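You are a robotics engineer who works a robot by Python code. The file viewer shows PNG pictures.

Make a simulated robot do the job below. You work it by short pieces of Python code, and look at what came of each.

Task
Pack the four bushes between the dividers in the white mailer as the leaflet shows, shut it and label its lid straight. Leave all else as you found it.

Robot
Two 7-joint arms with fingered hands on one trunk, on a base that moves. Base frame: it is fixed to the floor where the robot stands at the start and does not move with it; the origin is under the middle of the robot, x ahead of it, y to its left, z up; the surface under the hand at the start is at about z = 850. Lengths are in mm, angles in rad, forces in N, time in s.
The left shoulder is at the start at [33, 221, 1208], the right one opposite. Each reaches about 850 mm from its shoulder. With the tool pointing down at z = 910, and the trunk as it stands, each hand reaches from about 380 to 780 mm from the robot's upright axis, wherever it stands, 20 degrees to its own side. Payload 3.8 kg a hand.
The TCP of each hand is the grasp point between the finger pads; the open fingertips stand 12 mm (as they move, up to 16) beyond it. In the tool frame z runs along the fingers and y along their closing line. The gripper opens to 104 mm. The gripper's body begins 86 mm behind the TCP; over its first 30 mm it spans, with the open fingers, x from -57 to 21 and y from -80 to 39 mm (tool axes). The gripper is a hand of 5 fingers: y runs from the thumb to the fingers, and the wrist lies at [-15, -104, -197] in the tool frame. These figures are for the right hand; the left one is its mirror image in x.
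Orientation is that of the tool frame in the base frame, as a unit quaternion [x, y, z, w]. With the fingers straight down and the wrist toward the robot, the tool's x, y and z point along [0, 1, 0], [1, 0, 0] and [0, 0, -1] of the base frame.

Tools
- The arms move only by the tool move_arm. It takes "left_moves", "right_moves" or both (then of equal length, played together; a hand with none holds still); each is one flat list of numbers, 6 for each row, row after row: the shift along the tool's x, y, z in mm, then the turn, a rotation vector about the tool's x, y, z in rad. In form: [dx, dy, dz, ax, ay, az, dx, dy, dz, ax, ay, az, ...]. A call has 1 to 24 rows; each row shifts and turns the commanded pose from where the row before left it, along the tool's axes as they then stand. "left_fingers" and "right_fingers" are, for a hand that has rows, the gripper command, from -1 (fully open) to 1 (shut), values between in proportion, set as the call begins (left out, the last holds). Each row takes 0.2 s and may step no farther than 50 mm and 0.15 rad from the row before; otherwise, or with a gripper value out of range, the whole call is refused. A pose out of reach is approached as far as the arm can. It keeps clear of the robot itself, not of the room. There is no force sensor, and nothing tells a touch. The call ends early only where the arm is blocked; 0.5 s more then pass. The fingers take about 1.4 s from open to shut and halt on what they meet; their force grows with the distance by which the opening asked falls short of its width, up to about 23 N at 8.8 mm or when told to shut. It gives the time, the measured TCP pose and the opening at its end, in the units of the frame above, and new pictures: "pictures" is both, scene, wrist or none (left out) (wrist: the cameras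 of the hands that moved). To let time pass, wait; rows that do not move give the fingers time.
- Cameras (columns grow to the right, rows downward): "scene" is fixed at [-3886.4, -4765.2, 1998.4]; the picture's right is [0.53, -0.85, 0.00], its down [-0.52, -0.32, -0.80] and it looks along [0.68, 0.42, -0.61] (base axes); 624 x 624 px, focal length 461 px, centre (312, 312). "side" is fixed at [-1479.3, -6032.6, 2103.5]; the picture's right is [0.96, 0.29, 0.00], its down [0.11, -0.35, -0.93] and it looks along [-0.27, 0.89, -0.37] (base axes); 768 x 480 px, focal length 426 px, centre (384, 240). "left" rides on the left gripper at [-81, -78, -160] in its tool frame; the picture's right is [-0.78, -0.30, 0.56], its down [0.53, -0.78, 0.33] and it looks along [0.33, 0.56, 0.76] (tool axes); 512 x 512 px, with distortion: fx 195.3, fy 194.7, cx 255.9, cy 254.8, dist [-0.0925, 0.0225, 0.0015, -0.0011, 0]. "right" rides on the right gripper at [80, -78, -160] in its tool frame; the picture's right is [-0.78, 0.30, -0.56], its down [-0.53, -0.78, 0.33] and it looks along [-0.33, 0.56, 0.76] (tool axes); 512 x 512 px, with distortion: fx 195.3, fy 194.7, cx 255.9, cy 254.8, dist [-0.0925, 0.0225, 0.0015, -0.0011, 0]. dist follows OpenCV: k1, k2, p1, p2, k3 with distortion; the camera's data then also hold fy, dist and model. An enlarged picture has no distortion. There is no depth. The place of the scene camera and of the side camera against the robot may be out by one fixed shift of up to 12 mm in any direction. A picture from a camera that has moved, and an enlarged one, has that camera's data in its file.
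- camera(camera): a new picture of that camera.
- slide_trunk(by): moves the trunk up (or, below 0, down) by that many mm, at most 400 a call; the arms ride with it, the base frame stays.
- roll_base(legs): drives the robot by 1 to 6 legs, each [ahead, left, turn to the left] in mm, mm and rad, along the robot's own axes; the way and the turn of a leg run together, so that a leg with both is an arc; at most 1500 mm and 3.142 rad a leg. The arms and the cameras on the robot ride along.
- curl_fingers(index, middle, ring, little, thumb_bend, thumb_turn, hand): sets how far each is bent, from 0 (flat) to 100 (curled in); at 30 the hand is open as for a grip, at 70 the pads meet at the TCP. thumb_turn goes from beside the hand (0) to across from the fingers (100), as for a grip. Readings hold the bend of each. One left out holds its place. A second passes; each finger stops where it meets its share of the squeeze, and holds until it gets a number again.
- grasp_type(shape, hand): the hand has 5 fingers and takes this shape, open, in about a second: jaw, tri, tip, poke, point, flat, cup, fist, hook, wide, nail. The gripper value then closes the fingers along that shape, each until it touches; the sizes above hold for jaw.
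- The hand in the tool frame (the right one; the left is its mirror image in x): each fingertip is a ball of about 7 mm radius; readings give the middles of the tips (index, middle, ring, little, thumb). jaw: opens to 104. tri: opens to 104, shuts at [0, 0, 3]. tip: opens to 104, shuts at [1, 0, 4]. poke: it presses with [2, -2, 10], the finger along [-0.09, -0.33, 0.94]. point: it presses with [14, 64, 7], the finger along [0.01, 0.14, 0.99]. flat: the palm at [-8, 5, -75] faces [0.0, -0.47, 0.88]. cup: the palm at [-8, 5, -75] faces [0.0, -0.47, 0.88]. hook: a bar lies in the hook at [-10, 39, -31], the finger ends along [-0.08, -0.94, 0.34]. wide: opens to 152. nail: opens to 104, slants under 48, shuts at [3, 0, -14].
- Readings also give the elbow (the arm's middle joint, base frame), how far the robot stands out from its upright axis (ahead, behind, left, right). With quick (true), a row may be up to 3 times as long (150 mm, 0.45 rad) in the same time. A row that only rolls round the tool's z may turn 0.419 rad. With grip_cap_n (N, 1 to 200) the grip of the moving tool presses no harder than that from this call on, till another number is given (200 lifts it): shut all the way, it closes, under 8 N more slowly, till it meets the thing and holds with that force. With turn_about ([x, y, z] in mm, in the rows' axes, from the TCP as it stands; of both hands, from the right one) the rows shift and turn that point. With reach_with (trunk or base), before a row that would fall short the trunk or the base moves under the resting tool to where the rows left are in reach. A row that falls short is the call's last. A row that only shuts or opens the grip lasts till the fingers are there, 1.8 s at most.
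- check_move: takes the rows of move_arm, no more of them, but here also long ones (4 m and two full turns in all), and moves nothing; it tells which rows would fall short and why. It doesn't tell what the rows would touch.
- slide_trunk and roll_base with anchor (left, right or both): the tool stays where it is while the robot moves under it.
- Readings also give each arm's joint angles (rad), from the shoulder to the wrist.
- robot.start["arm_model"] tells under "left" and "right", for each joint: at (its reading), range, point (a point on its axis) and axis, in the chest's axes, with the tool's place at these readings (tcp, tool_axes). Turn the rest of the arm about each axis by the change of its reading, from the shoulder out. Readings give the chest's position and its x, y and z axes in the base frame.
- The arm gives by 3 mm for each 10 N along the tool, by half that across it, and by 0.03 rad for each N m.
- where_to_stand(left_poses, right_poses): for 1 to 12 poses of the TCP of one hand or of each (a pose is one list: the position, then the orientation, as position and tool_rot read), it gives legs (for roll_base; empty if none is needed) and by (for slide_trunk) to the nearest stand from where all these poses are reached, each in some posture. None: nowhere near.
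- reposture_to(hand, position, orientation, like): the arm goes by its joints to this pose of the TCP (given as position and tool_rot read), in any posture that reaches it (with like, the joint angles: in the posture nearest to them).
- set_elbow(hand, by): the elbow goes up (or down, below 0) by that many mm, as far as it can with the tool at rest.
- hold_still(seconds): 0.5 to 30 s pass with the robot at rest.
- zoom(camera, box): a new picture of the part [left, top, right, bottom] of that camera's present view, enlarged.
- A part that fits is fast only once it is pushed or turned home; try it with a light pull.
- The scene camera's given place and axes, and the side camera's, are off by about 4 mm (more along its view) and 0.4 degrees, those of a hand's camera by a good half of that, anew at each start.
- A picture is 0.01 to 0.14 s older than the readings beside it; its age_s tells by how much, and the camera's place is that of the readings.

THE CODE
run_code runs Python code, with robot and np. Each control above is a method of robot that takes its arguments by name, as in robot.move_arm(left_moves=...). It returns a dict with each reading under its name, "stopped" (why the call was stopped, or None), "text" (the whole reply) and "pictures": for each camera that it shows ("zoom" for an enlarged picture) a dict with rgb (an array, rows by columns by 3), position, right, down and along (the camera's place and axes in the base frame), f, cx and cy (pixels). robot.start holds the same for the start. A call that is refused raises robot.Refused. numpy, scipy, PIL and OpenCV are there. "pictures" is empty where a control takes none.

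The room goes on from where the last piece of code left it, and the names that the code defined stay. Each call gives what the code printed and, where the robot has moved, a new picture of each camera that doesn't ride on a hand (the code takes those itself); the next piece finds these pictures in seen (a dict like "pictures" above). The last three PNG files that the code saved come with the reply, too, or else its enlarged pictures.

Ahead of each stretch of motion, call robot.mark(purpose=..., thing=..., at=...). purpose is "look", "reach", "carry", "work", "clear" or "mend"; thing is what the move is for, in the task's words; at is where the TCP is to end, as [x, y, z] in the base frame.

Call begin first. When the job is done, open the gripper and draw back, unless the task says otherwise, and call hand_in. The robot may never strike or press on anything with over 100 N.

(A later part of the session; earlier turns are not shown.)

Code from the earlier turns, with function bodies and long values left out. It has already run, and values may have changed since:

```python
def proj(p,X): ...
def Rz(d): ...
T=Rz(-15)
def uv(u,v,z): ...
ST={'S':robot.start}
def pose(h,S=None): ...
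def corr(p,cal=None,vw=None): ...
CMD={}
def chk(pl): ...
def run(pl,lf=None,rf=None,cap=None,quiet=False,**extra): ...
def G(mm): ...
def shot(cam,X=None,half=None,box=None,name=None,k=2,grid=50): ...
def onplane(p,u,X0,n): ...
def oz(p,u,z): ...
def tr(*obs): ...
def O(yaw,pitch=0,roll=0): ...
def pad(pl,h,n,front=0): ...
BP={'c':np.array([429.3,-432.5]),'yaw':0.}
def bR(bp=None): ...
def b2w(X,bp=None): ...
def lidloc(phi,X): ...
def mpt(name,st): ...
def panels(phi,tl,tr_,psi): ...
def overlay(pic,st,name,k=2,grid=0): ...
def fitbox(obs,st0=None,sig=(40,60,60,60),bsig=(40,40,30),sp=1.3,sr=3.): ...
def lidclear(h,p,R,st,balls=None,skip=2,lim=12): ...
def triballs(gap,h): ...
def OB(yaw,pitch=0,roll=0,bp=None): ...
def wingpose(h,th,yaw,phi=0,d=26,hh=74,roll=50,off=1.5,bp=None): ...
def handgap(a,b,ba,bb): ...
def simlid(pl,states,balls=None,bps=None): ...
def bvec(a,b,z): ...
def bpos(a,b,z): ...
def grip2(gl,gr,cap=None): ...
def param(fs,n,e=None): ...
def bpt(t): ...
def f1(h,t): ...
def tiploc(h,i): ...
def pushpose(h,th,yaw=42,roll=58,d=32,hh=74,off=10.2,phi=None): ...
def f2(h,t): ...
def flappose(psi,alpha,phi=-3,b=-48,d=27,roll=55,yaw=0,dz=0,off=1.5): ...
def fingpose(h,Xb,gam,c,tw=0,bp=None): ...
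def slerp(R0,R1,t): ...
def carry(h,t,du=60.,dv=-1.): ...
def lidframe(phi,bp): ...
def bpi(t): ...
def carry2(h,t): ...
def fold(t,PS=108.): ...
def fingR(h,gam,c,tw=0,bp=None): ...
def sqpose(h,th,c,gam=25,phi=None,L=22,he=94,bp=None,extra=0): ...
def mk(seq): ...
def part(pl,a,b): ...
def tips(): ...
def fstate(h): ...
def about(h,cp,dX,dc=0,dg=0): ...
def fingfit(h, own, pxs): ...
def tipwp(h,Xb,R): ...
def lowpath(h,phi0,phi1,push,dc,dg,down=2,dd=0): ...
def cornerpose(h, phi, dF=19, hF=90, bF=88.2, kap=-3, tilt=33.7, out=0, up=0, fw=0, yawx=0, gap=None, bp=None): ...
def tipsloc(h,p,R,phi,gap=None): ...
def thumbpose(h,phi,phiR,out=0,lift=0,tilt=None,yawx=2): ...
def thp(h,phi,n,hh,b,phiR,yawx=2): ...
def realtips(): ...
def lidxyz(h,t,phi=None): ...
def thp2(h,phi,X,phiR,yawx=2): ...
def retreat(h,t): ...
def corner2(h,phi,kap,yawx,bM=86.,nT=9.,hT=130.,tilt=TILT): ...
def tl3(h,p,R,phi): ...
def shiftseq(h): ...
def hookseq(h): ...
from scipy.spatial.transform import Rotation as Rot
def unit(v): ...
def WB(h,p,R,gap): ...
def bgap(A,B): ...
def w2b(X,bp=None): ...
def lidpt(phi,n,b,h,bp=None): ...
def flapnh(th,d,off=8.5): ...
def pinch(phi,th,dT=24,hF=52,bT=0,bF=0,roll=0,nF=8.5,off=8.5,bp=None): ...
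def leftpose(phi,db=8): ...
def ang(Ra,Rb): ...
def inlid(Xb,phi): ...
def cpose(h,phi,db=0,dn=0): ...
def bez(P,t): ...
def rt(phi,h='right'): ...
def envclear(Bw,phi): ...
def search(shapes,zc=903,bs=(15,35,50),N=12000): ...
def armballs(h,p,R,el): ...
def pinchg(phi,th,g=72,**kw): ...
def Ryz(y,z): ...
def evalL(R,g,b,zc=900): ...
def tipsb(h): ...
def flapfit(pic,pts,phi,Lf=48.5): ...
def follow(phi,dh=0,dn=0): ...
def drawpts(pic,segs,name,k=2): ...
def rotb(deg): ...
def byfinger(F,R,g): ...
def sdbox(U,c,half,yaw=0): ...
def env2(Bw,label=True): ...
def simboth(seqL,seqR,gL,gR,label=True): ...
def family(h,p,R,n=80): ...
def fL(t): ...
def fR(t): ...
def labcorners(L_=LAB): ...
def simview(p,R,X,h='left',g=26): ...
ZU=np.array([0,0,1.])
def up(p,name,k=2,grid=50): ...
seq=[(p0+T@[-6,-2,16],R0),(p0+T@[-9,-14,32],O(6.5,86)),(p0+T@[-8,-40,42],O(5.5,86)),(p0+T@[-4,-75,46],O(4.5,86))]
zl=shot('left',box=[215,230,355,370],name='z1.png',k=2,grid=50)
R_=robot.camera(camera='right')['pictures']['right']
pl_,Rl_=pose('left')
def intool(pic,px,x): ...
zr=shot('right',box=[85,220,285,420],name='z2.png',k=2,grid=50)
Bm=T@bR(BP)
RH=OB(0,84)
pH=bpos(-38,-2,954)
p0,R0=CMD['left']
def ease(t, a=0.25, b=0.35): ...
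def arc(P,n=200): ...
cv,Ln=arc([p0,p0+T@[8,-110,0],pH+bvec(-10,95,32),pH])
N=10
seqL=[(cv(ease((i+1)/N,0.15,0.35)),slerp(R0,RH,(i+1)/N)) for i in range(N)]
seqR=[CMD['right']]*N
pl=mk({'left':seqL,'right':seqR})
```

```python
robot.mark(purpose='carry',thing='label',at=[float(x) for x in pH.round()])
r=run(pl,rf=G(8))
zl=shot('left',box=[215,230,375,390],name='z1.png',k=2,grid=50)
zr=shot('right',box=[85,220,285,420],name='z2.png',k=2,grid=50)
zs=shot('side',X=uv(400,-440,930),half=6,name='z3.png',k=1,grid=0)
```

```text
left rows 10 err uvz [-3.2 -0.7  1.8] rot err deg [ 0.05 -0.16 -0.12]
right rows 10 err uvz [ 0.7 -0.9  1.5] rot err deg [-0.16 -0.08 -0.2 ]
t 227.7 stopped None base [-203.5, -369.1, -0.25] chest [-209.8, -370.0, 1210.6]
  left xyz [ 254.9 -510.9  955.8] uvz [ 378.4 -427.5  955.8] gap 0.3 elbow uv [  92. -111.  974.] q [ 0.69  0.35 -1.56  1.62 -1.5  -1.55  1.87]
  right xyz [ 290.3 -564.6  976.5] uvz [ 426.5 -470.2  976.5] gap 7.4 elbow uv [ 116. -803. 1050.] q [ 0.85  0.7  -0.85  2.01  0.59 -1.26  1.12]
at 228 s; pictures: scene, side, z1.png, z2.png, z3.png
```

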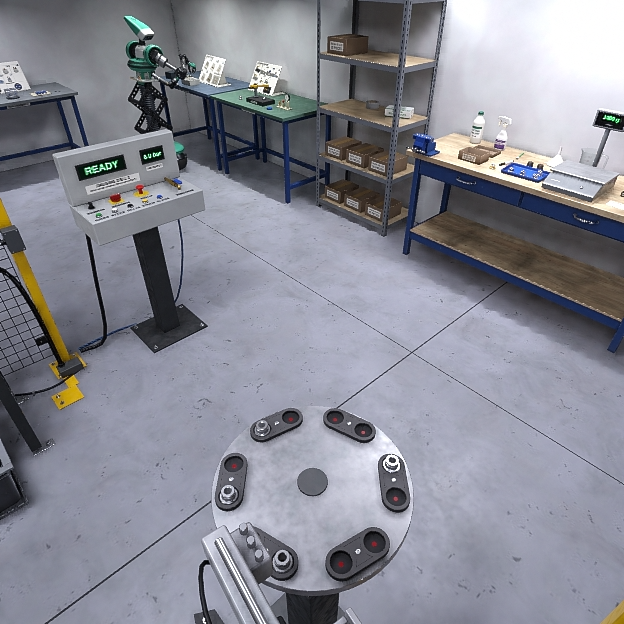

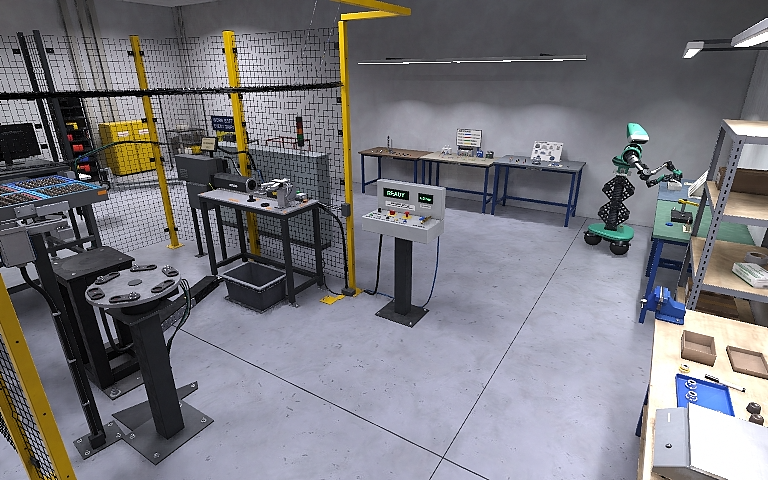

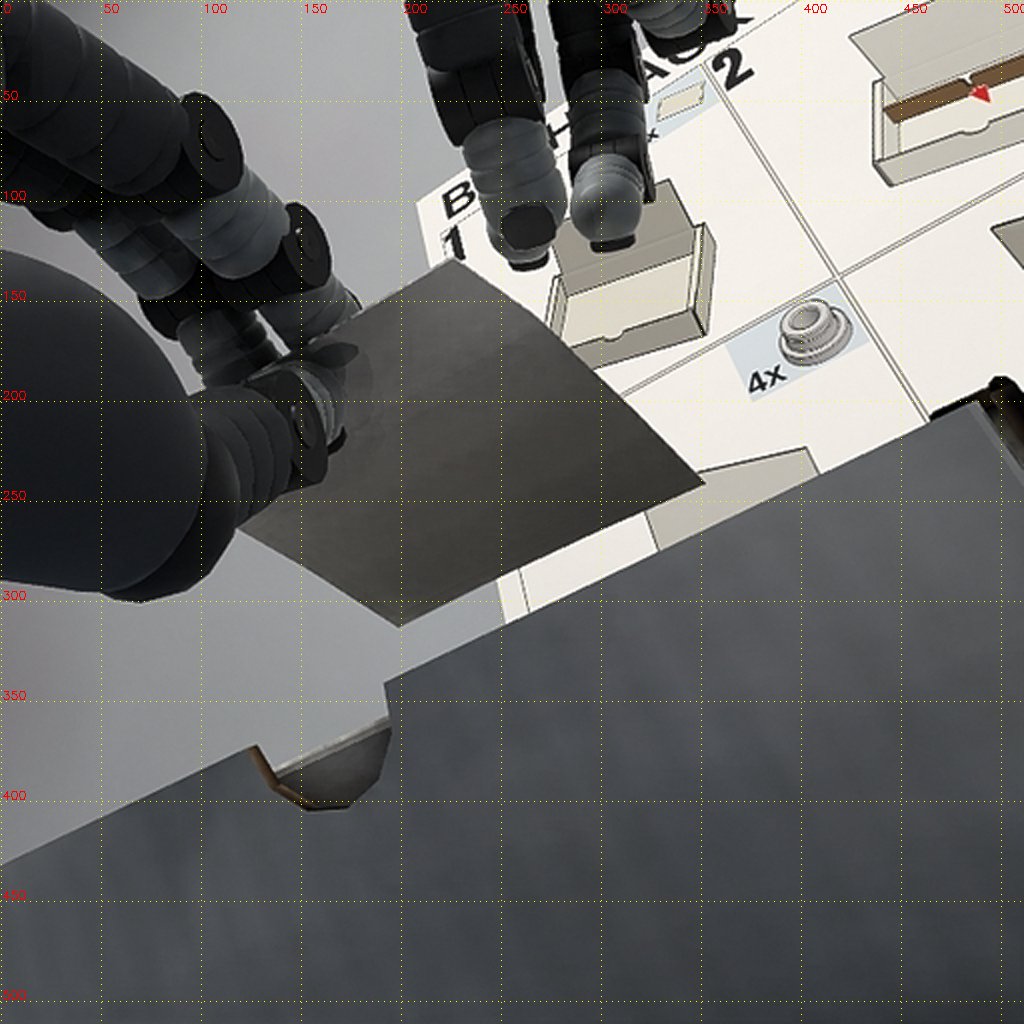

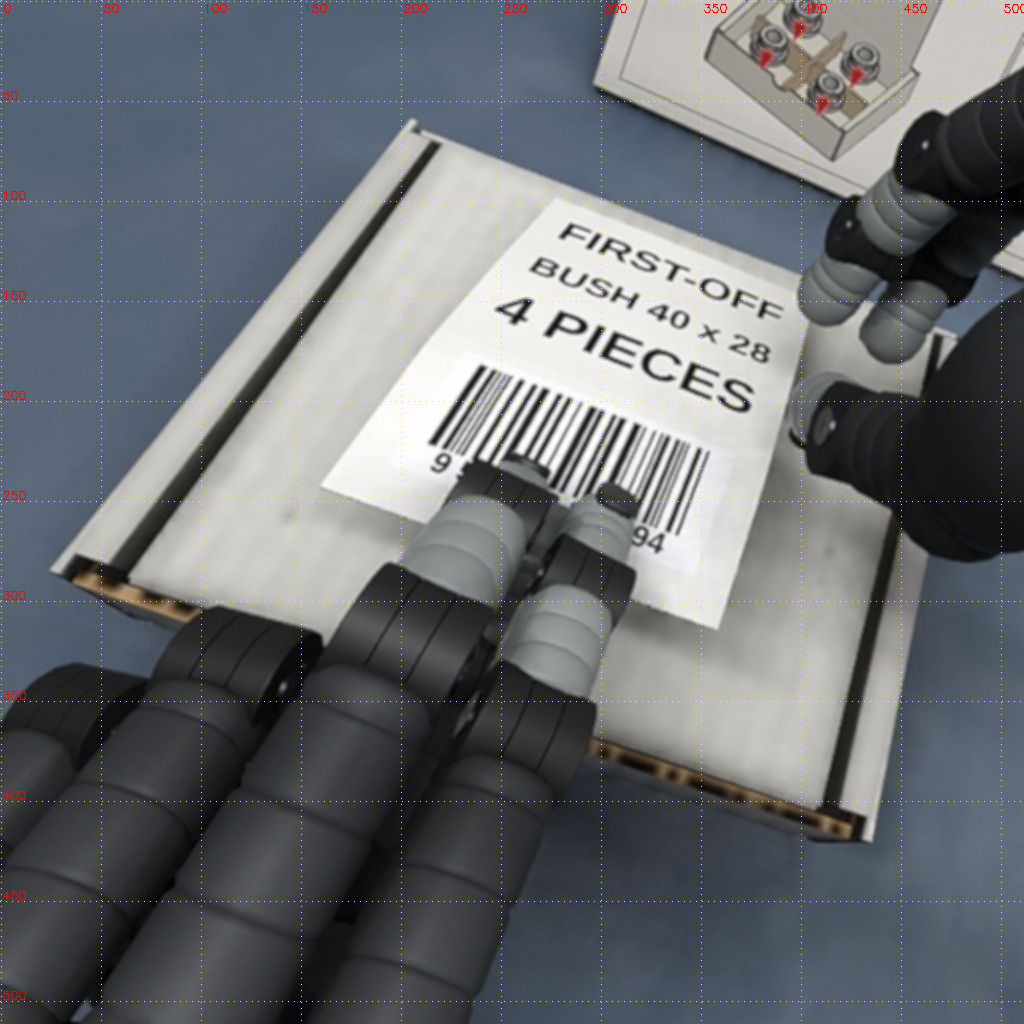

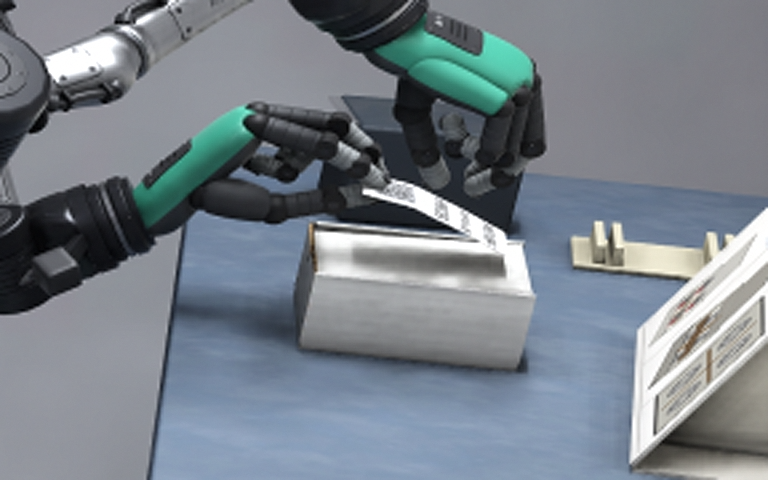

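```python
from scipy.optimize import least_squares
def tob(uvz): return w2b(T@np.asarray(uvz,float)).round(1)
a=tr((zl,(226,128.5)),(zr,(358.5,314))); print('near right',tob(a[0]),a[1])
b=tr((zl,(199,313)),(zr,(277.5,99))); print('far left',tob(b[0]),b[1])
print('near left',tob(oz(zr,(160,243.5),a[0][2])))
# box edges as this same picture shows them
for nm,px in dict(oFL=(25.5,284.5),oFR=(436.5,420.5),oBL=(207,59.5)).items(): print(nm,tob(oz(zr,px,906.5)))
print('notch in left cam',[w2b(onplane(zl,px,bpos(-65,0,900),Bm[:,0])).round(1) for px in [(124,373),(191.5,341.5),(0,432),(488,201)]])
def labpts(x):
    a0,b0,z0,yaw,roll,s1,s2,s3=x; Rl=Rz(yaw)@Rot.from_rotvec([np.radians(roll),0,0]).as_matrix()
    c=[np.zeros(3)]
    for s in (s1,s2,s3): c.append(c[-1]+100/3*np.array([np.cos(np.radians(s)),0,-np.sin(np.radians(s))]))
    return {(i,sd):bpos(*(np.array([a0,b0,z0])+Rl@(c[i]+[0,38*sd,0]))) for i in range(4) for sd in (1,-1)}
obs=[(zl,(226,128.5),(0,-1),1),(zl,(352.5,241),(3,-1),1),(zl,(199,313),(3,1),1),(zr,(358.5,314),(0,-1),1.5),(zr,(160,243.5),(0,1),1.5),(zr,(277.5,99),(3,1),1.5),(zr,(214,172),(1,1),0.3),(zl,(269,158),(1,-1),0.3)]
def f(x):
    P=labpts(x[:8]); out=[]
    for pic,px,k,w in obs:
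        X=P[k]+(x[8:11] if pic is zl else 0); out+=list((proj(corr(pic),X)[0]-px)*w)
    return np.r_[out,x[8:11]*0.7,(x[7]-x[6]-3)*0.3]
s=least_squares(f,np.r_[-48,0,955,0,0,10,25,28,0,0,0]); print(s.x.round(1),s.fun.round(1))
LP=labpts(s.x[:8]); print({k:w2b(v).round(1).tolist() for k,v in LP.items()})
print('tcp',w2b(pose('left')[0]).round(1),w2b(CMD['left'][0]).round(1))
```

```text
near right [-44.1 -38.8 954.5] [0.6, 0.6]
far left [ 50.5  37.1 921.5] [0.9, 0.9]
near left [-43.8  38.7 954.5]
oFL [-64.1  90.  906.5]
oFR [-64.4 -90.3 906.5]
oBL [ 67.   88.9 906.5]
notch in left cam [array([-65. ,   9.6, 903.6]), array([-65. , -12.1, 903.5]), array([-65. ,  55.7, 903.7]), array([-65. , -87.7, 903.4])]
[-44.4  -0.  956.2  -0.5   0.7  10.   23.7  26.4  -0.1  -1.7  -1.4] [ 0.5 -0.1 -0.9 -0.4 -0.4  0.4 -0.3  0.5  0.4 -0.7  0.1  0.5 -0.5 -0.
  0.5  0.5 -0.1 -1.2 -1.  -0.1]
{(0, 1): [-44.0, 38.0, 956.7], (0, -1): [-44.7, -38.0, 955.8], (1, 1): [-11.2, 37.8, 950.9], (1, -1): [-11.9, -38.2, 950.0], (2, 1): [19.3, 37.6, 937.5], (2, -1): [18.6, -38.4, 936.6], (3, 1): [49.2, 37.5, 922.7], (3, -1): [48.5, -38.5, 921.8]}
tcp [-41.2  -2.6 955.8] [-38.  -2. 954.]
at 228 s; pictures: none, as the robot has not moved
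```

```python
def lidz(a): return 908.4-(62.7-a)*0.052
p0,R0=CMD['left']
seqL=[(p0+bvec(1,0,-7),OB(0.4,84)),(p0+bvec(1.2,0,-14),OB(0.4,82)),(p0+bvec(0.3,0,-18.5),OB(0.4,77)),(p0+bvec(0,0,-21),OB(0.4,73))]
F=np.array(ST['S']['right_fingertips']); print(F)
FM=(F[0]+F[1])/2
RP=OB(0,-10,0)
def pressF(a,b,dz,R=RP,fm=None): return bpos(a,b,lidz(a)+7.2+dz)-R@(FM if fm is None else fm),R
pr0,Rr0=CMD['right']; pE,_=pressF(39,0,15); print(ang(Rr0,RP))
seqR=[(bez([pr0,pr0+bvec(22,25,-3),pE],t),slerp(Rr0,RP,t)) for t in (0.25,0.53,0.8,1)]
simboth(seqL+[seqL[-1]],seqR+[pressF(39,0,-2)],lambda i:0,lambda i:8,label=False)
pl=mk({'left':seqL,'right':seqR}); chk(pl)
```

```text
[[  8.9  11.4   4.3]
 [ -8.9  11.2   4.9]
 [-25.2  -6.9 -54.2]
 [-36.5  -7.8 -62.2]
 [  0.3 -12.3   2.7]]
25.02340077894307
1 [ 383. -427.  947.] 7 0.4 {'box': (9, 22), 'table': (29, 84)} | R 16 6.3 {} hands 30 e 0.0 0.0 [ 0.7  0.3 -1.6  1.6 -1.5 -1.6  1.9]
2 [ 383. -427.  940.] 7 2.0 {'box': (4, 22), 'table': (30, 84)} | R 18 7.0 {} hands 31 e 0.0 0.0 [ 0.7  0.3 -1.6  1.6 -1.5 -1.5  1.9]
3 [ 382. -427.  936.] 5 5.0 {'box': (3, 21), 'table': (39, 84)} | R 19 6.8 {'box': (29, 30)} hands 31 e 0.0 0.0 [ 0.7  0.4 -1.5  1.6 -1.4 -1.5  1.8]
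4 [ 382. -427.  933.] 3 4.0 {'box': (3, 21)} | R 16 5.0 {'box': (16, 30)} hands 29 e 0.0 0.0 [ 0.7  0.4 -1.5  1.7 -1.3 -1.5  1.8]
5 [ 382. -427.  933.] 0 0.0 {'box': (3, 21)} | R 17 0.0 {'box': (-1, 30)} hands 24 e 0.0 0.0 [ 0.7  0.4 -1.5  1.7 -1.3 -1.5  1.8]
every row is in reach
left fingertips at the last pose, as now bent (base frame): [[258.0, -521.0, 936.0], [262.0, -504.0, 936.0], [200.0, -472.0, 947.0], [197.0, -459.0, 947.0], [256.0, -511.0, 926.0]]
right fingertips at the last pose, as now bent (base frame): [[336.0, -519.0, 931.0], [332.0, -536.0, 931.0], [321.0, -550.0, 992.0], [318.0, -561.0, 999.0], [312.0, -522.0, 936.0]]
at 228 s; pictures: scene, side
```

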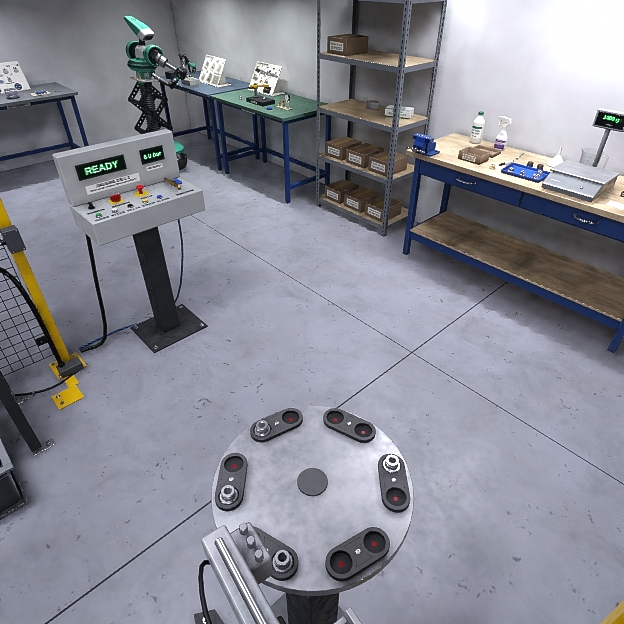

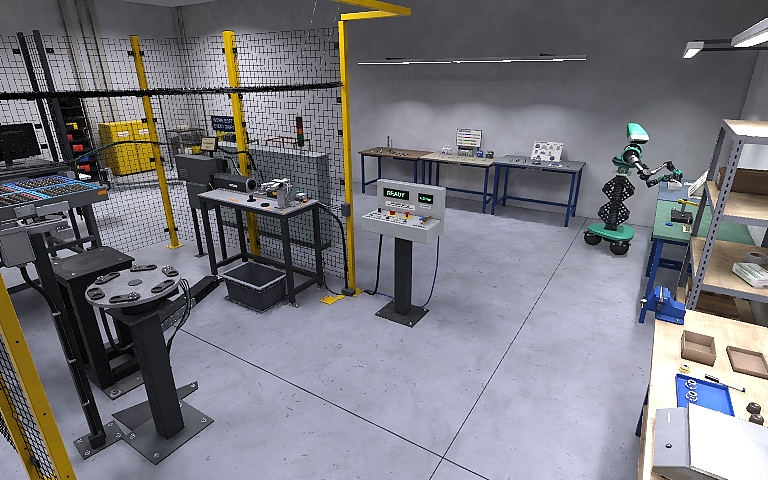

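```python
robot.mark(purpose='carry',thing='label',at=[float(x) for x in seqL[-1][0].round()])
r=run(pl)
zl=shot('left',box=[215,230,375,390],name='z1.png',k=2,grid=50)
zr=shot('right',box=[130,200,370,440],name='z2.png',k=2,grid=50)
zs=shot('side',X=uv(400,-440,930),half=6,name='z3.png',k=1,grid=0)
```

```text
left rows 4 err uvz [-3.1 -1.8 -0.2] rot err deg [-0.16 -0.18 -0.05]
right rows 4 err uvz [-0.1 -1.3  3.1] rot err deg [ 0.02 -0.36  0.17]
t 229.1 stopped None base [-203.5, -369.1, -0.25] chest [-209.9, -371.2, 1211.2]
  left xyz [ 254.7 -512.   932.8] uvz [ 378.5 -428.6  932.8] gap 0.2 elbow uv [  87. -109.  970.] q [ 0.66  0.37 -1.53  1.7  -1.34 -1.49  1.8 ]
  right xyz [ 323.  -526.1  939. ] uvz [ 448.2 -424.6  939. ] gap 7.4 elbow uv [ 189. -700. 1075.] q [ 1.11  0.32 -1.04  1.54  0.64 -1.58  0.93]
at 229 s; pictures: scene, side, z1.png, z2.png, z3.png
```

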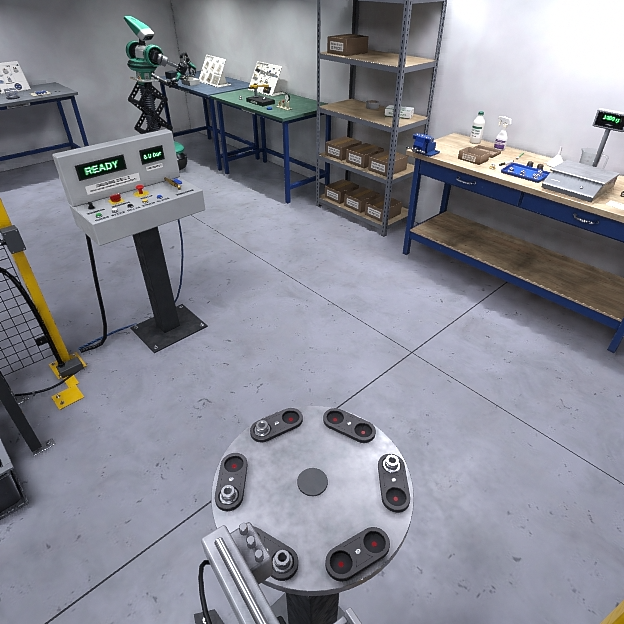

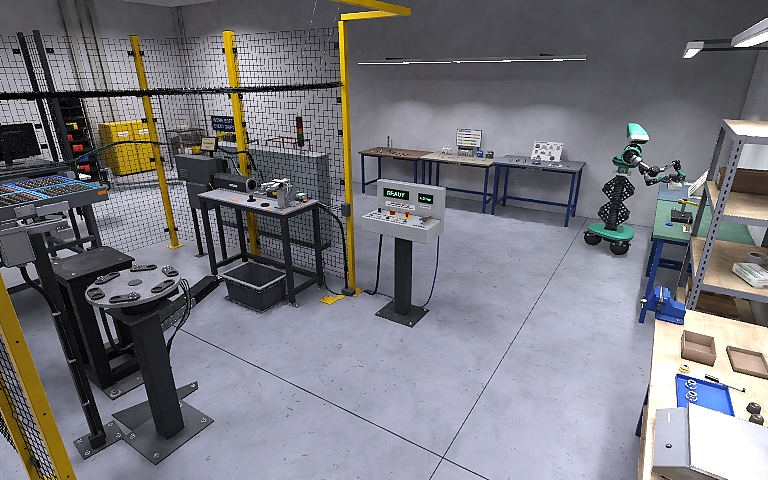

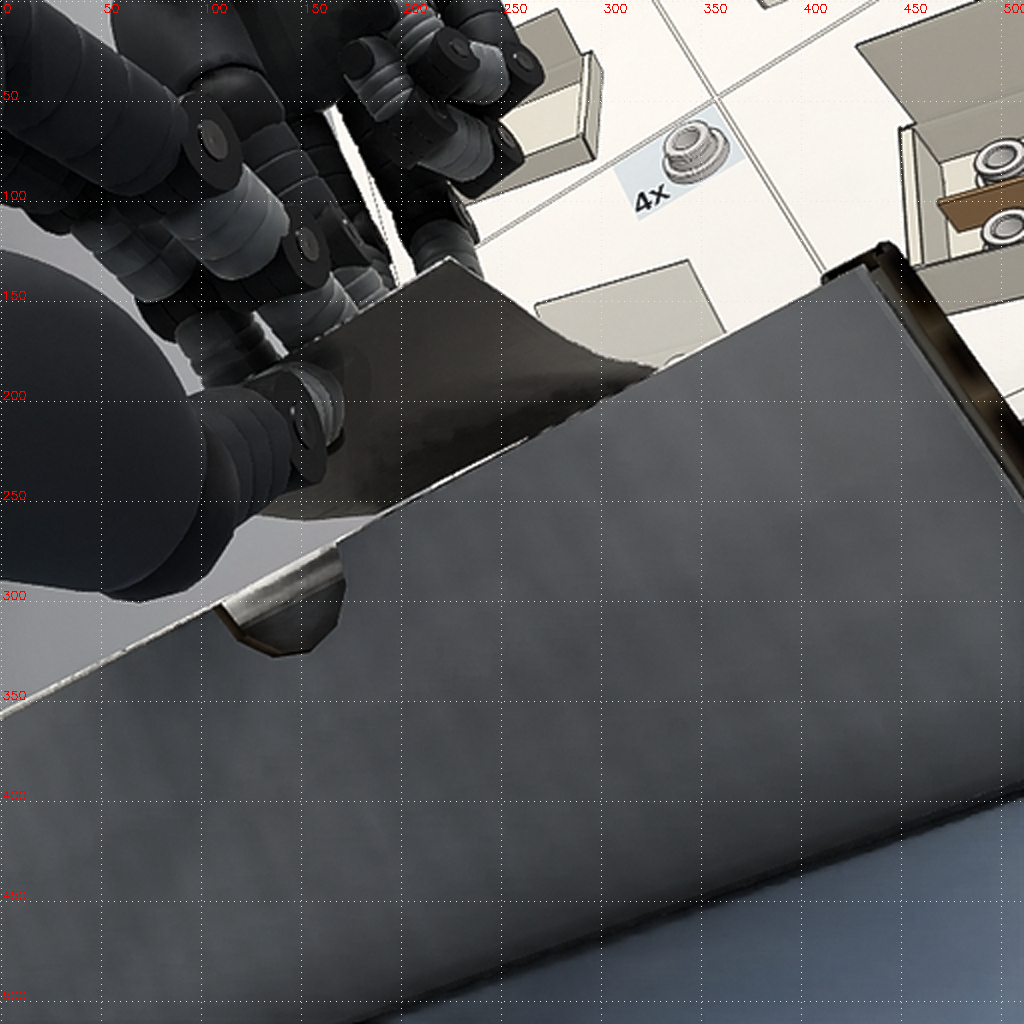

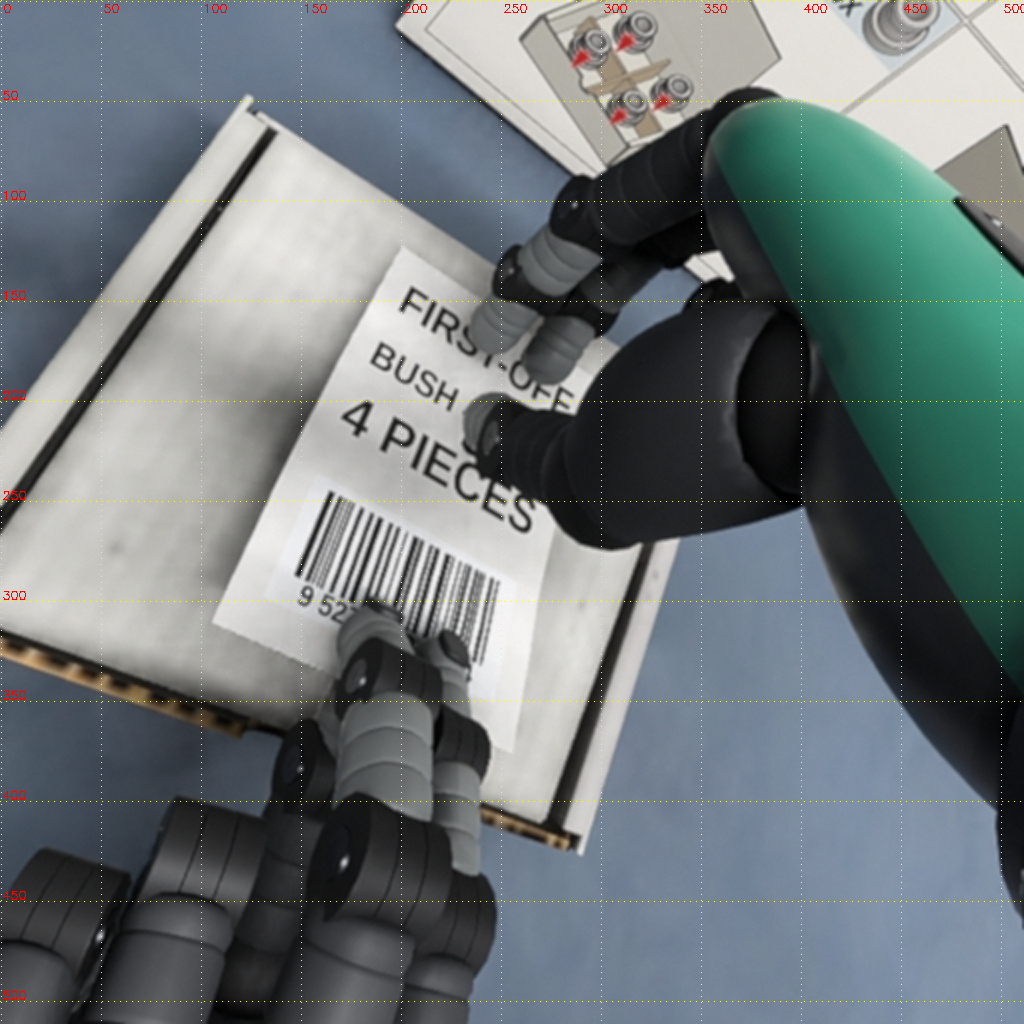

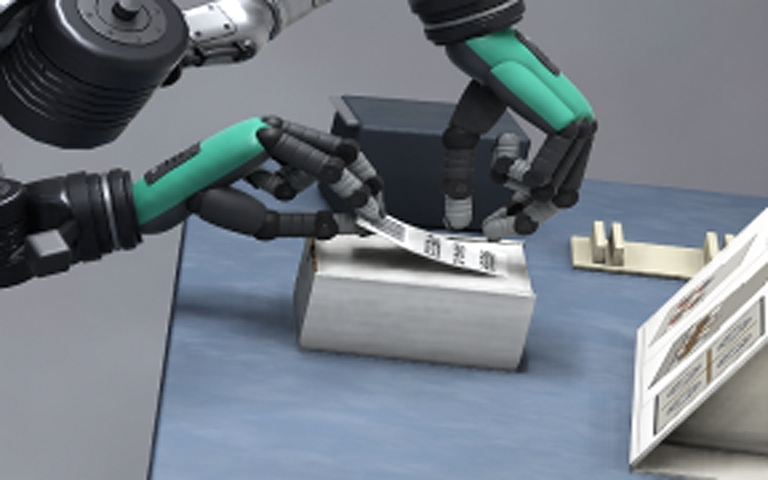

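```python
for nm,px in dict(oBL=(124.5,47.5),oFR=(290.5,427)).items(): print(nm,tob(oz(zr,px,906.5)))
print('lid left edge',tob(oz(zr,(138.5,66),907.5)),tob(oz(zr,(2,266),903)))
print('far left',tob(oz(zr,(201,122.5),908)))
a=tr((zl,(224.5,128)),(zr,(256.5,376))); print('near right',tob(a[0]),a[1])
for z in (a[0][2],a[0][2]+1.5): print('near left',tob(oz(zr,(106,311),z)),'near right',tob(oz(zr,(256.5,376),z)))
print(tipsb('right')[[0,1,4]],tipsb('left')[[0,1,4]])
```

```text
oBL [ 67.7  88.2 906.5]
oFR [-64.1 -91.2 906.5]
lid left edge [ 62.9  77.2 907.5] [-45.1  76.8 903. ]
far left [ 54.7  33.2 908. ]
near right [-43.9 -40.6 932.6] [0.9, 0.9]
near left [-42.   35.2 932.6] near right [-43.8 -41.7 932.6]
near left [-41.7  35.6 934.1] near right [-43.6 -40.7 934.1]
[[ 39.    7.6 932.9]
 [ 38.8 -10.2 932.3]
 [ 16.   -1.1 938.4]] [[-36.6 -12.4 935.9]
 [-36.2   5.4 936.2]
 [-40.9  -4.1 926.4]]
at 229 s; pictures: none, as the robot has not moved
```

```python
p0,R0=CMD['left']; pr0,Rr0=CMD['right']
R1=OB(1.5,73)
seqL=[(p0+bvec(-1.5,0.3,0),R1),(p0+bvec(-1.5,0.3,0),R1),(p0+bvec(-1,0.3,0),R1)]
seqR=[(pr0+bvec(0,0.5,-8),Rr0),(pr0+bvec(0,1,-15),Rr0),(pr0+bvec(0,1,-20.3),Rr0)]
pl=mk({'left':seqL,'right':seqR})
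robot.mark(purpose='work',thing='label, pressing it on the lid',at=[float(x) for x in seqR[-1][0].round()])
r=run(pl)
print(tipsb('right')[[0,1,4]],tipsb('left')[[0,1,4]])
zl=shot('left',box=[215,230,375,390],name='z1.png',k=2,grid=50)
zr=shot('right',box=[110,190,370,450],name='z2.png',k=2,grid=50)
zs=shot('side',X=uv(400,-440,930),half=6,name='z3.png',k=1,grid=0)
```

```text
left rows 3 err uvz [-1.7 -1.1 -0.5] rot err deg [-0.19 -0.27 -0.26]
right rows 3 err uvz [ 0.4 -0.3  2.8] rot err deg [ 0.   -0.36  0.01]
t 230.1 stopped None base [-203.5, -369.1, -0.25] chest [-210.3, -370.8, 1211.1]
  left xyz [ 255.3 -511.2  932.5] uvz [ 378.9 -427.7  932.5] gap 0.1 elbow uv [  86. -111.  973.] q [ 0.66  0.36 -1.53  1.7  -1.34 -1.51  1.78]
  right xyz [ 324.  -524.3  918.4] uvz [ 448.7 -422.6  918.4] gap 7.5 elbow uv [ 186. -698. 1071.] q [ 1.1   0.33 -1.08  1.52  0.63 -1.53  0.95]
[[ 38.7   8.6 912.8]
 [ 39.3  -8.2 911.7]
 [ 16.5   0.9 917.8]] [[-36.1 -11.4 935.6]
 [-36.    6.4 935.9]
 [-40.5  -3.2 926.1]]
at 230 s; pictures: scene, side, z1.png, z2.png, z3.png
```

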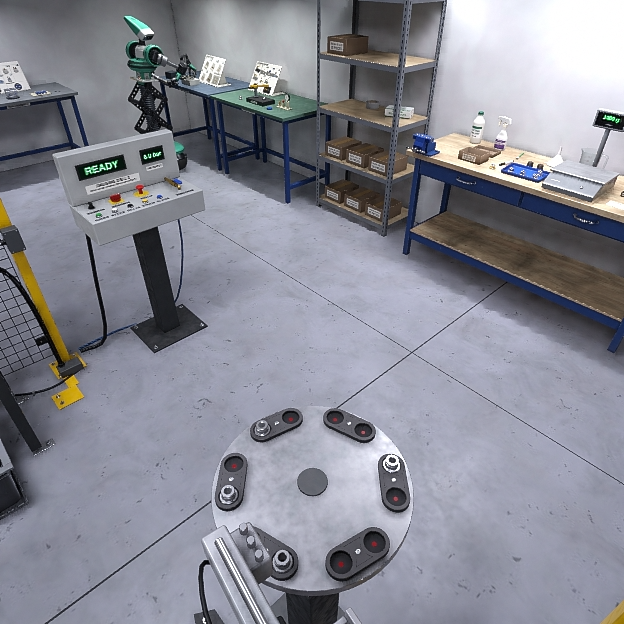

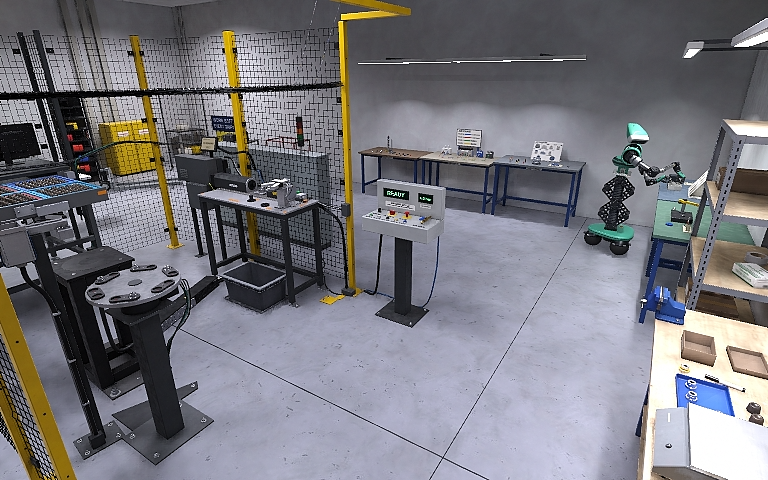

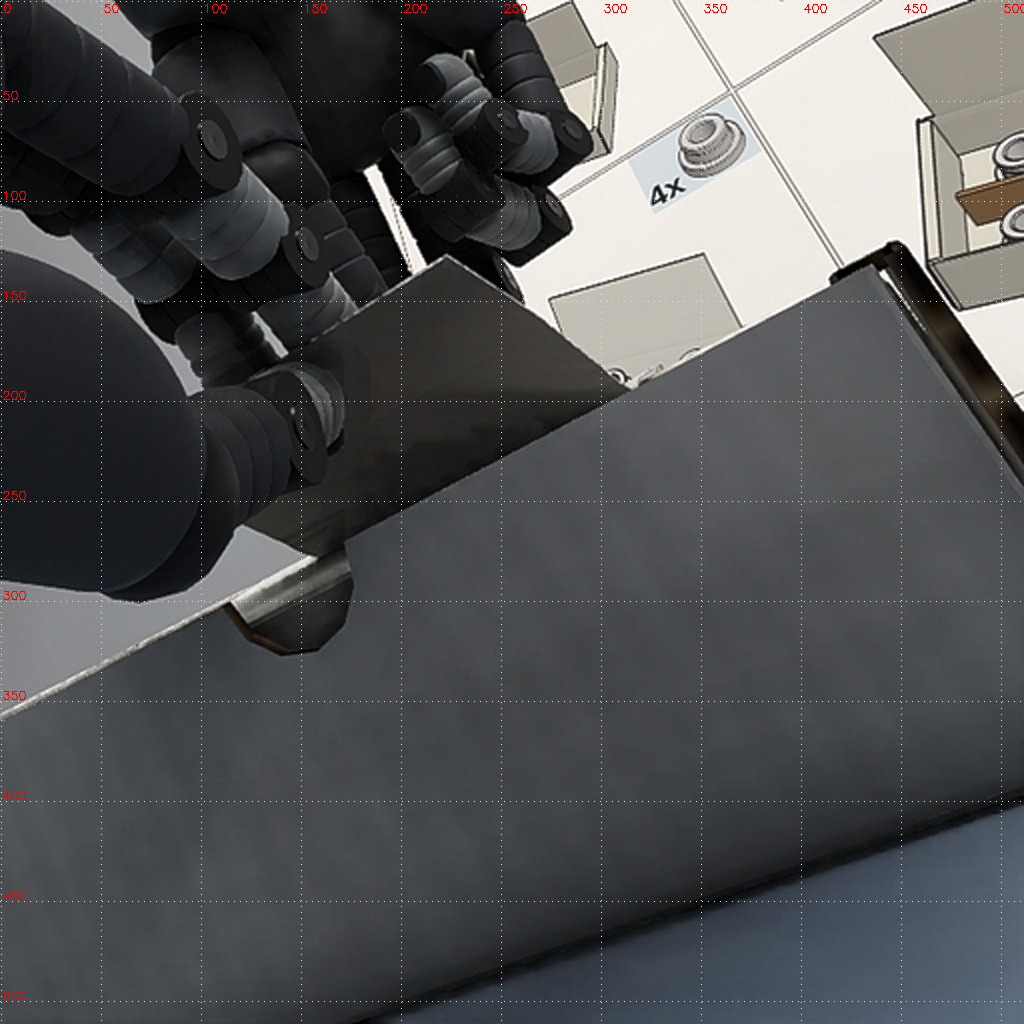

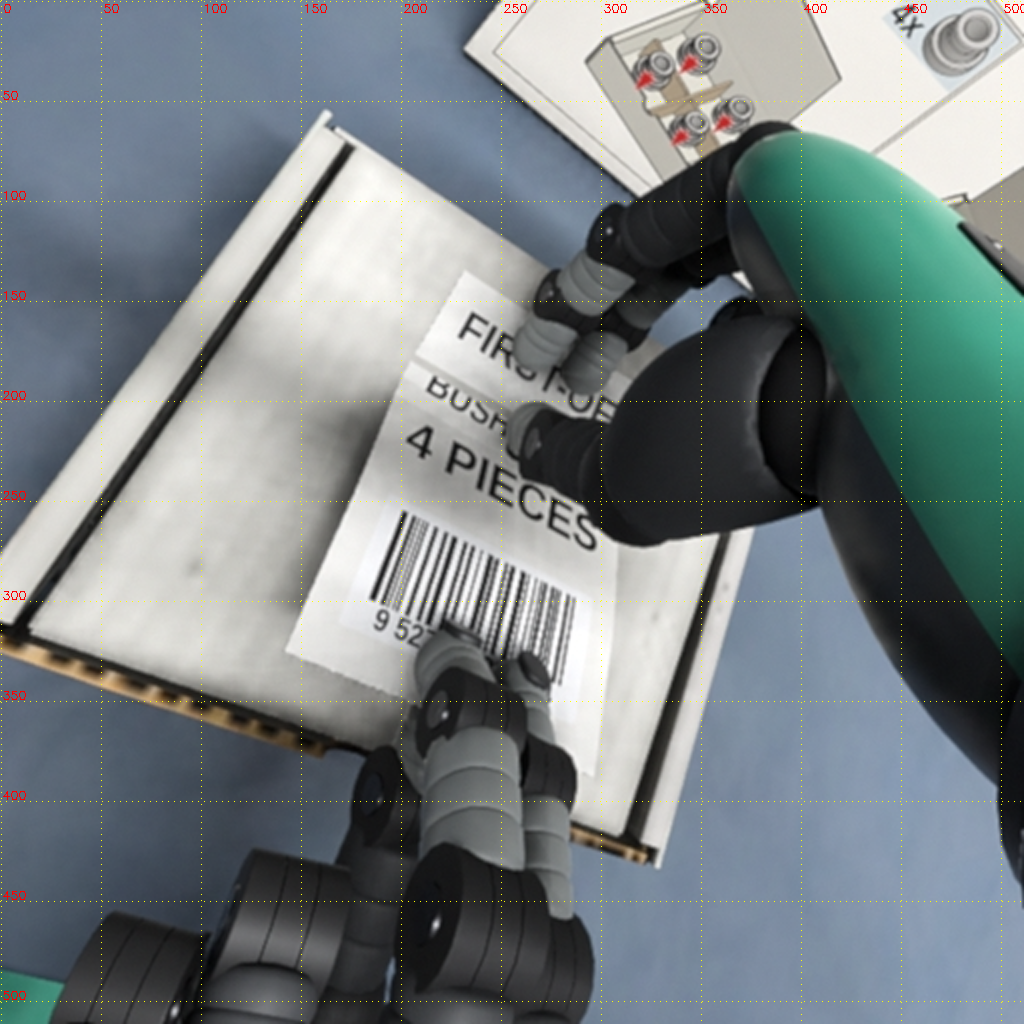

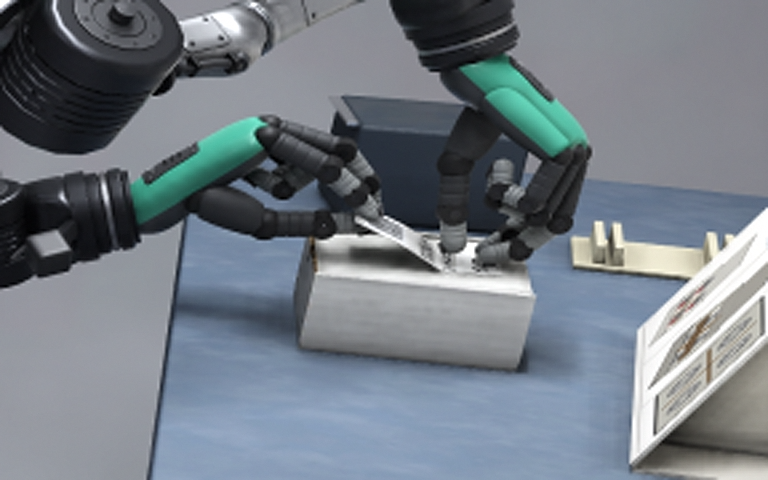

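```python
za=shot('right',box=[190,245,290,345],name='z1.png',k=2,grid=50)
print(ST['S']['right_fingertips'])
for nm,px in dict(oBL=(163,55),oFR=(329.5,433.5)).items(): print(nm,tob(oz(zr,px,906.5)))
print('lid left edge',tob(oz(zr,(177,73),907.5)),tob(oz(zr,(15,314),902.5)))
print('far left',tob(oz(zr,(232,135),907.5)),'joint',tob(oz(zr,(207,177),906)))
a=tr((zl,(223,127)),(zr,(296,388))); print('near right',tob(a[0]),a[1])
for z in (a[0][2],a[0][2]+1.5): print('near left',tob(oz(zr,(143,326),z)),'near right',tob(oz(zr,(296,388),z)))
```

```text
[[7.9, 10.4, 3.9], [-8.9, 11.2, 4.9], [-25.2, -6.9, -54.2], [-36.5, -7.8, -62.2], [0.3, -12.3, 2.7]]
oBL [ 67.8  89.2 906.5]
oFR [-65.1 -92.6 906.5]
lid left edge [ 63.1  78.2 907.5] [-61.4  77.3 902.5]
far left [ 50.2  35.5 907.5] joint [ 23.2  36.2 906. ]
near right [-45.6 -39.1 934.3] [0.9, 0.9]
near left [-44.2  37.  934.3] near right [-45.7 -40.3 934.3]
near left [-43.9  37.4 935.8] near right [-45.3 -39.1 935.8]
at 230 s; pictures: z1.png
```

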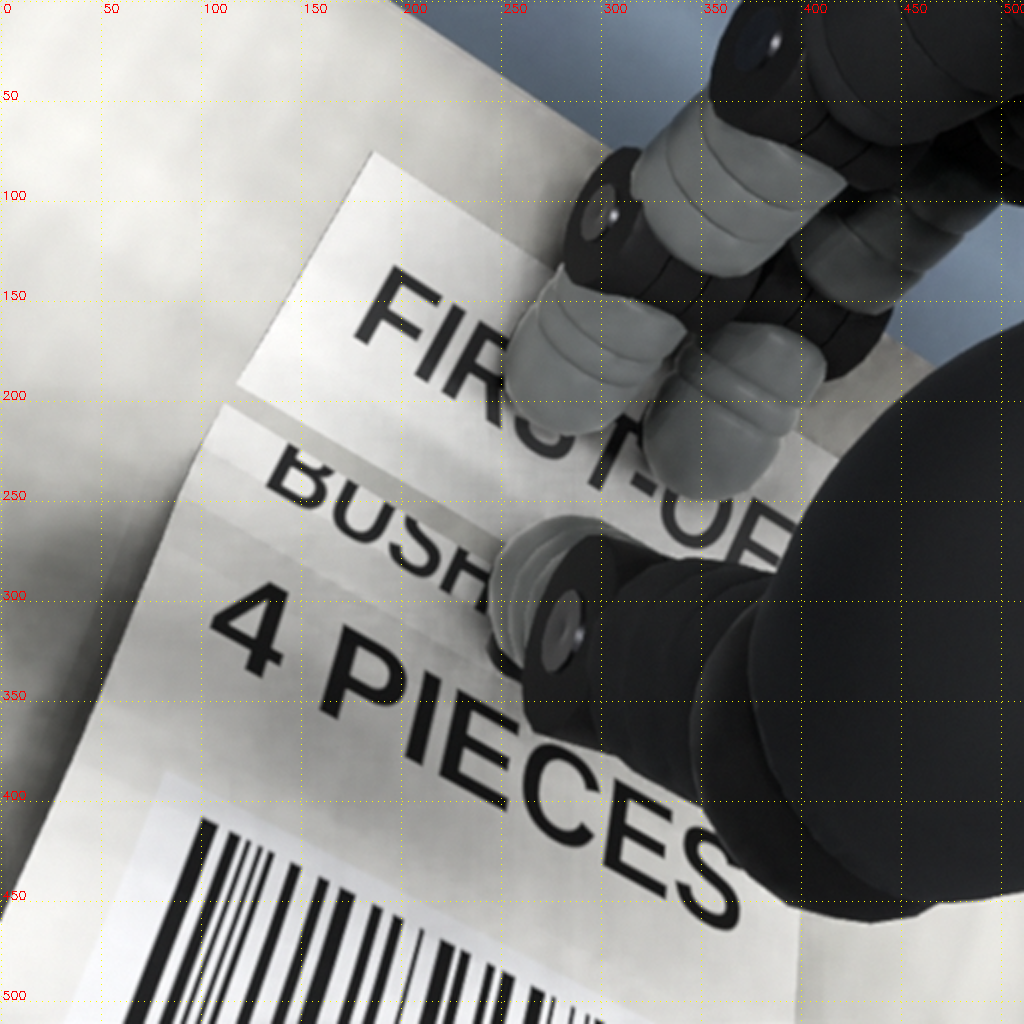

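```python
def edgeang(pic,p,q,z1,z2=None):
    A_=w2b(onplane(pic,p,np.array([0,0,z1]),ZU)); B_=w2b(onplane(pic,q,np.array([0,0,z1 if z2 is None else z2]),ZU)); d=B_-A_
    return round((np.degrees(np.arctan2(d[1],d[0]))+45)%90-45,2),A_.round(1),B_.round(1)
print('label far edge',edgeang(za,(186,76),(419,228),907.5))
print('lid rear edge',edgeang(za,(195.5,0),(466,181),908))
print('lid rear edge',edgeang(zr,(168,62),(272,133.5),908))
print('label left edge',edgeang(za,(186,76),(111,202),907.5,906))
print('front wall',edgeang(zr,(0,325),(322,432),905))
```

```text
label far edge (np.float64(-0.65), array([ 50.1,  35.5, 907.5]), array([ 49.4, -27.9, 907.5]))
lid rear edge (np.float64(0.08), array([ 65.1,  41.6, 908. ]), array([ 65.2, -34.7, 908. ]))
lid rear edge (np.float64(-0.73), array([ 65.3,  85.1, 908. ]), array([ 64.4,  14.6, 908. ]))
label left edge (np.float64(-1.46), array([ 50.1,  35.5, 907.5]), array([ 21.1,  36.3, 906. ]))
front wall (np.float64(-0.07), array([-65.7,  79.7, 905. ]), array([-65.9, -88.7, 905. ]))
at 230 s; pictures: none, as the robot has not moved
```

```python
p0,R0=CMD['left']; pr0,Rr0=CMD['right']
pEnd=bpos(-125,120,985); REnd=OB(-8,62)
cv,Ln=arc([p0+bvec(-22,0,3),p0+bvec(-70,0,6),pEnd+bvec(0,-60,-18),pEnd])
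seqL=[(p0+bvec(0,0,0.5),R0),(p0+bvec(0,0,2),R0),(p0+bvec(-8,0,2.5),R0),(p0+bvec(-22,0,3),R0)]+[(cv(t),slerp(R0,REnd,t)) for t in (0.15,0.4,0.66,0.88,1)]
seqR=[(pr0+bvec(0,0,-1.5),Rr0)]*len(seqL)
simboth(seqL,seqR,lambda i:11,lambda i:8,label=False)
pl=mk({'left':seqL,'right':seqR})
robot.mark(purpose='clear',thing='label',at=[float(x) for x in pEnd.round()])
r=run(part(pl,0,5),lf=G(11))
print(tipsb('right')[[0,1,4]],tipsb('left')[[0,1,4]])
zl=shot('left',box=[215,230,375,390],name='z1.png',k=2,grid=50)
zr=shot('right',box=[110,190,370,450],name='z2.png',k=2,grid=50)
zs=shot('side',X=uv(400,-440,930),half=6,name='z3.png',k=1,grid=0)
```

```text
1 [ 381. -427.  934.] 0 0.0 {'box': (-1, 19)} | R 2 0.0 {'box': (-6, 30)} hands 21 e 0.0 0.0 [ 0.7  0.4 -1.5  1.7 -1.3 -1.5  1.8]
2 [ 381. -427.  935.] 2 0.0 {'box': (0, 19)} | R 0 0.0 {'box': (-6, 30)} hands 21 e 0.0 0.0 [ 0.7  0.4 -1.5  1.7 -1.3 -1.5  1.8]
3 [ 373. -427.  936.] 8 0.0 {'box': (2, 19)} | R 0 0.0 {'box': (-6, 30)} hands 29 e 0.0 0.0 [ 0.7  0.4 -1.5  1.7 -1.3 -1.5  1.8]
4 [ 359. -427.  936.] 14 0.0 {'box': (7, 16)} | R 0 0.0 {'box': (-6, 30)} hands 42 e 0.0 0.0 [ 0.6  0.4 -1.5  1.8 -1.4 -1.5  1.7]
5 [ 336. -422.  940.] 24 2.2 {'box': (21, 15)} | R 0 0.0 {'box': (-6, 30)} hands 63 e 0.0 0.0 [ 0.6  0.4 -1.6  1.9 -1.4 -1.5  1.7]
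6 [ 310. -395.  953.] 39 3.6 {} | R 0 0.0 {'box': (-6, 30)} hands 87 e 0.0 0.0 [ 0.6  0.6 -1.6  2.1 -1.3 -1.5  1.7]
7 [ 297. -358.  968.] 42 3.8 {} | R 0 0.0 {'box': (-6, 30)} hands 95 e 0.0 0.0 [ 0.6  0.8 -1.6  2.2 -1.3 -1.5  1.7]
8 [ 293. -325.  979.] 35 3.2 {} | R 0 0.0 {'box': (-6, 30)} hands 94 e 0.0 0.0 [ 0.6  0.9 -1.6  2.4 -1.2 -1.4  1.7]
9 [ 292. -307.  985.] 19 1.7 {} | R 0 0.0 {'box': (-6, 30)} hands 97 e 0.0 0.0 [ 0.6  1.1 -1.6  2.4 -1.2 -1.4  1.8]
left rows 5 err uvz [-2.7 -0.4  0.6] rot err deg [-0.1   0.19 -0.02]
right rows 5 err uvz [ 0.8 -0.9  4.5] rot err deg [ 0.06 -0.11  0.17]
t 231.7 stopped None base [-203.6, -369.1, -0.25] chest [-210.5, -369.7, 1209.9]
  left xyz [ 212.3 -494.3  940.4] uvz [ 333.  -422.5  940.4] gap 10.5 elbow uv [ 72. -92. 968.] q [ 0.62  0.43 -1.57  1.87 -1.35 -1.55  1.7 ]
  right xyz [ 324.2 -524.9  918.6] uvz [ 449.  -423.1  918.6] gap 7.8 elbow uv [ 186. -700. 1070.] q [ 1.1   0.33 -1.08  1.52  0.63 -1.53  0.95]
[[ 39.4   9.1 914.3]
 [ 39.6  -8.8 911.8]
 [ 16.8   0.4 918.1]] [[-80.6  -5.2 948. ]
 [-80.   12.9 949.1]
 [-88.    3.6 929.2]]
at 232 s; pictures: scene, side, z1.png, z2.png, z3.png
```

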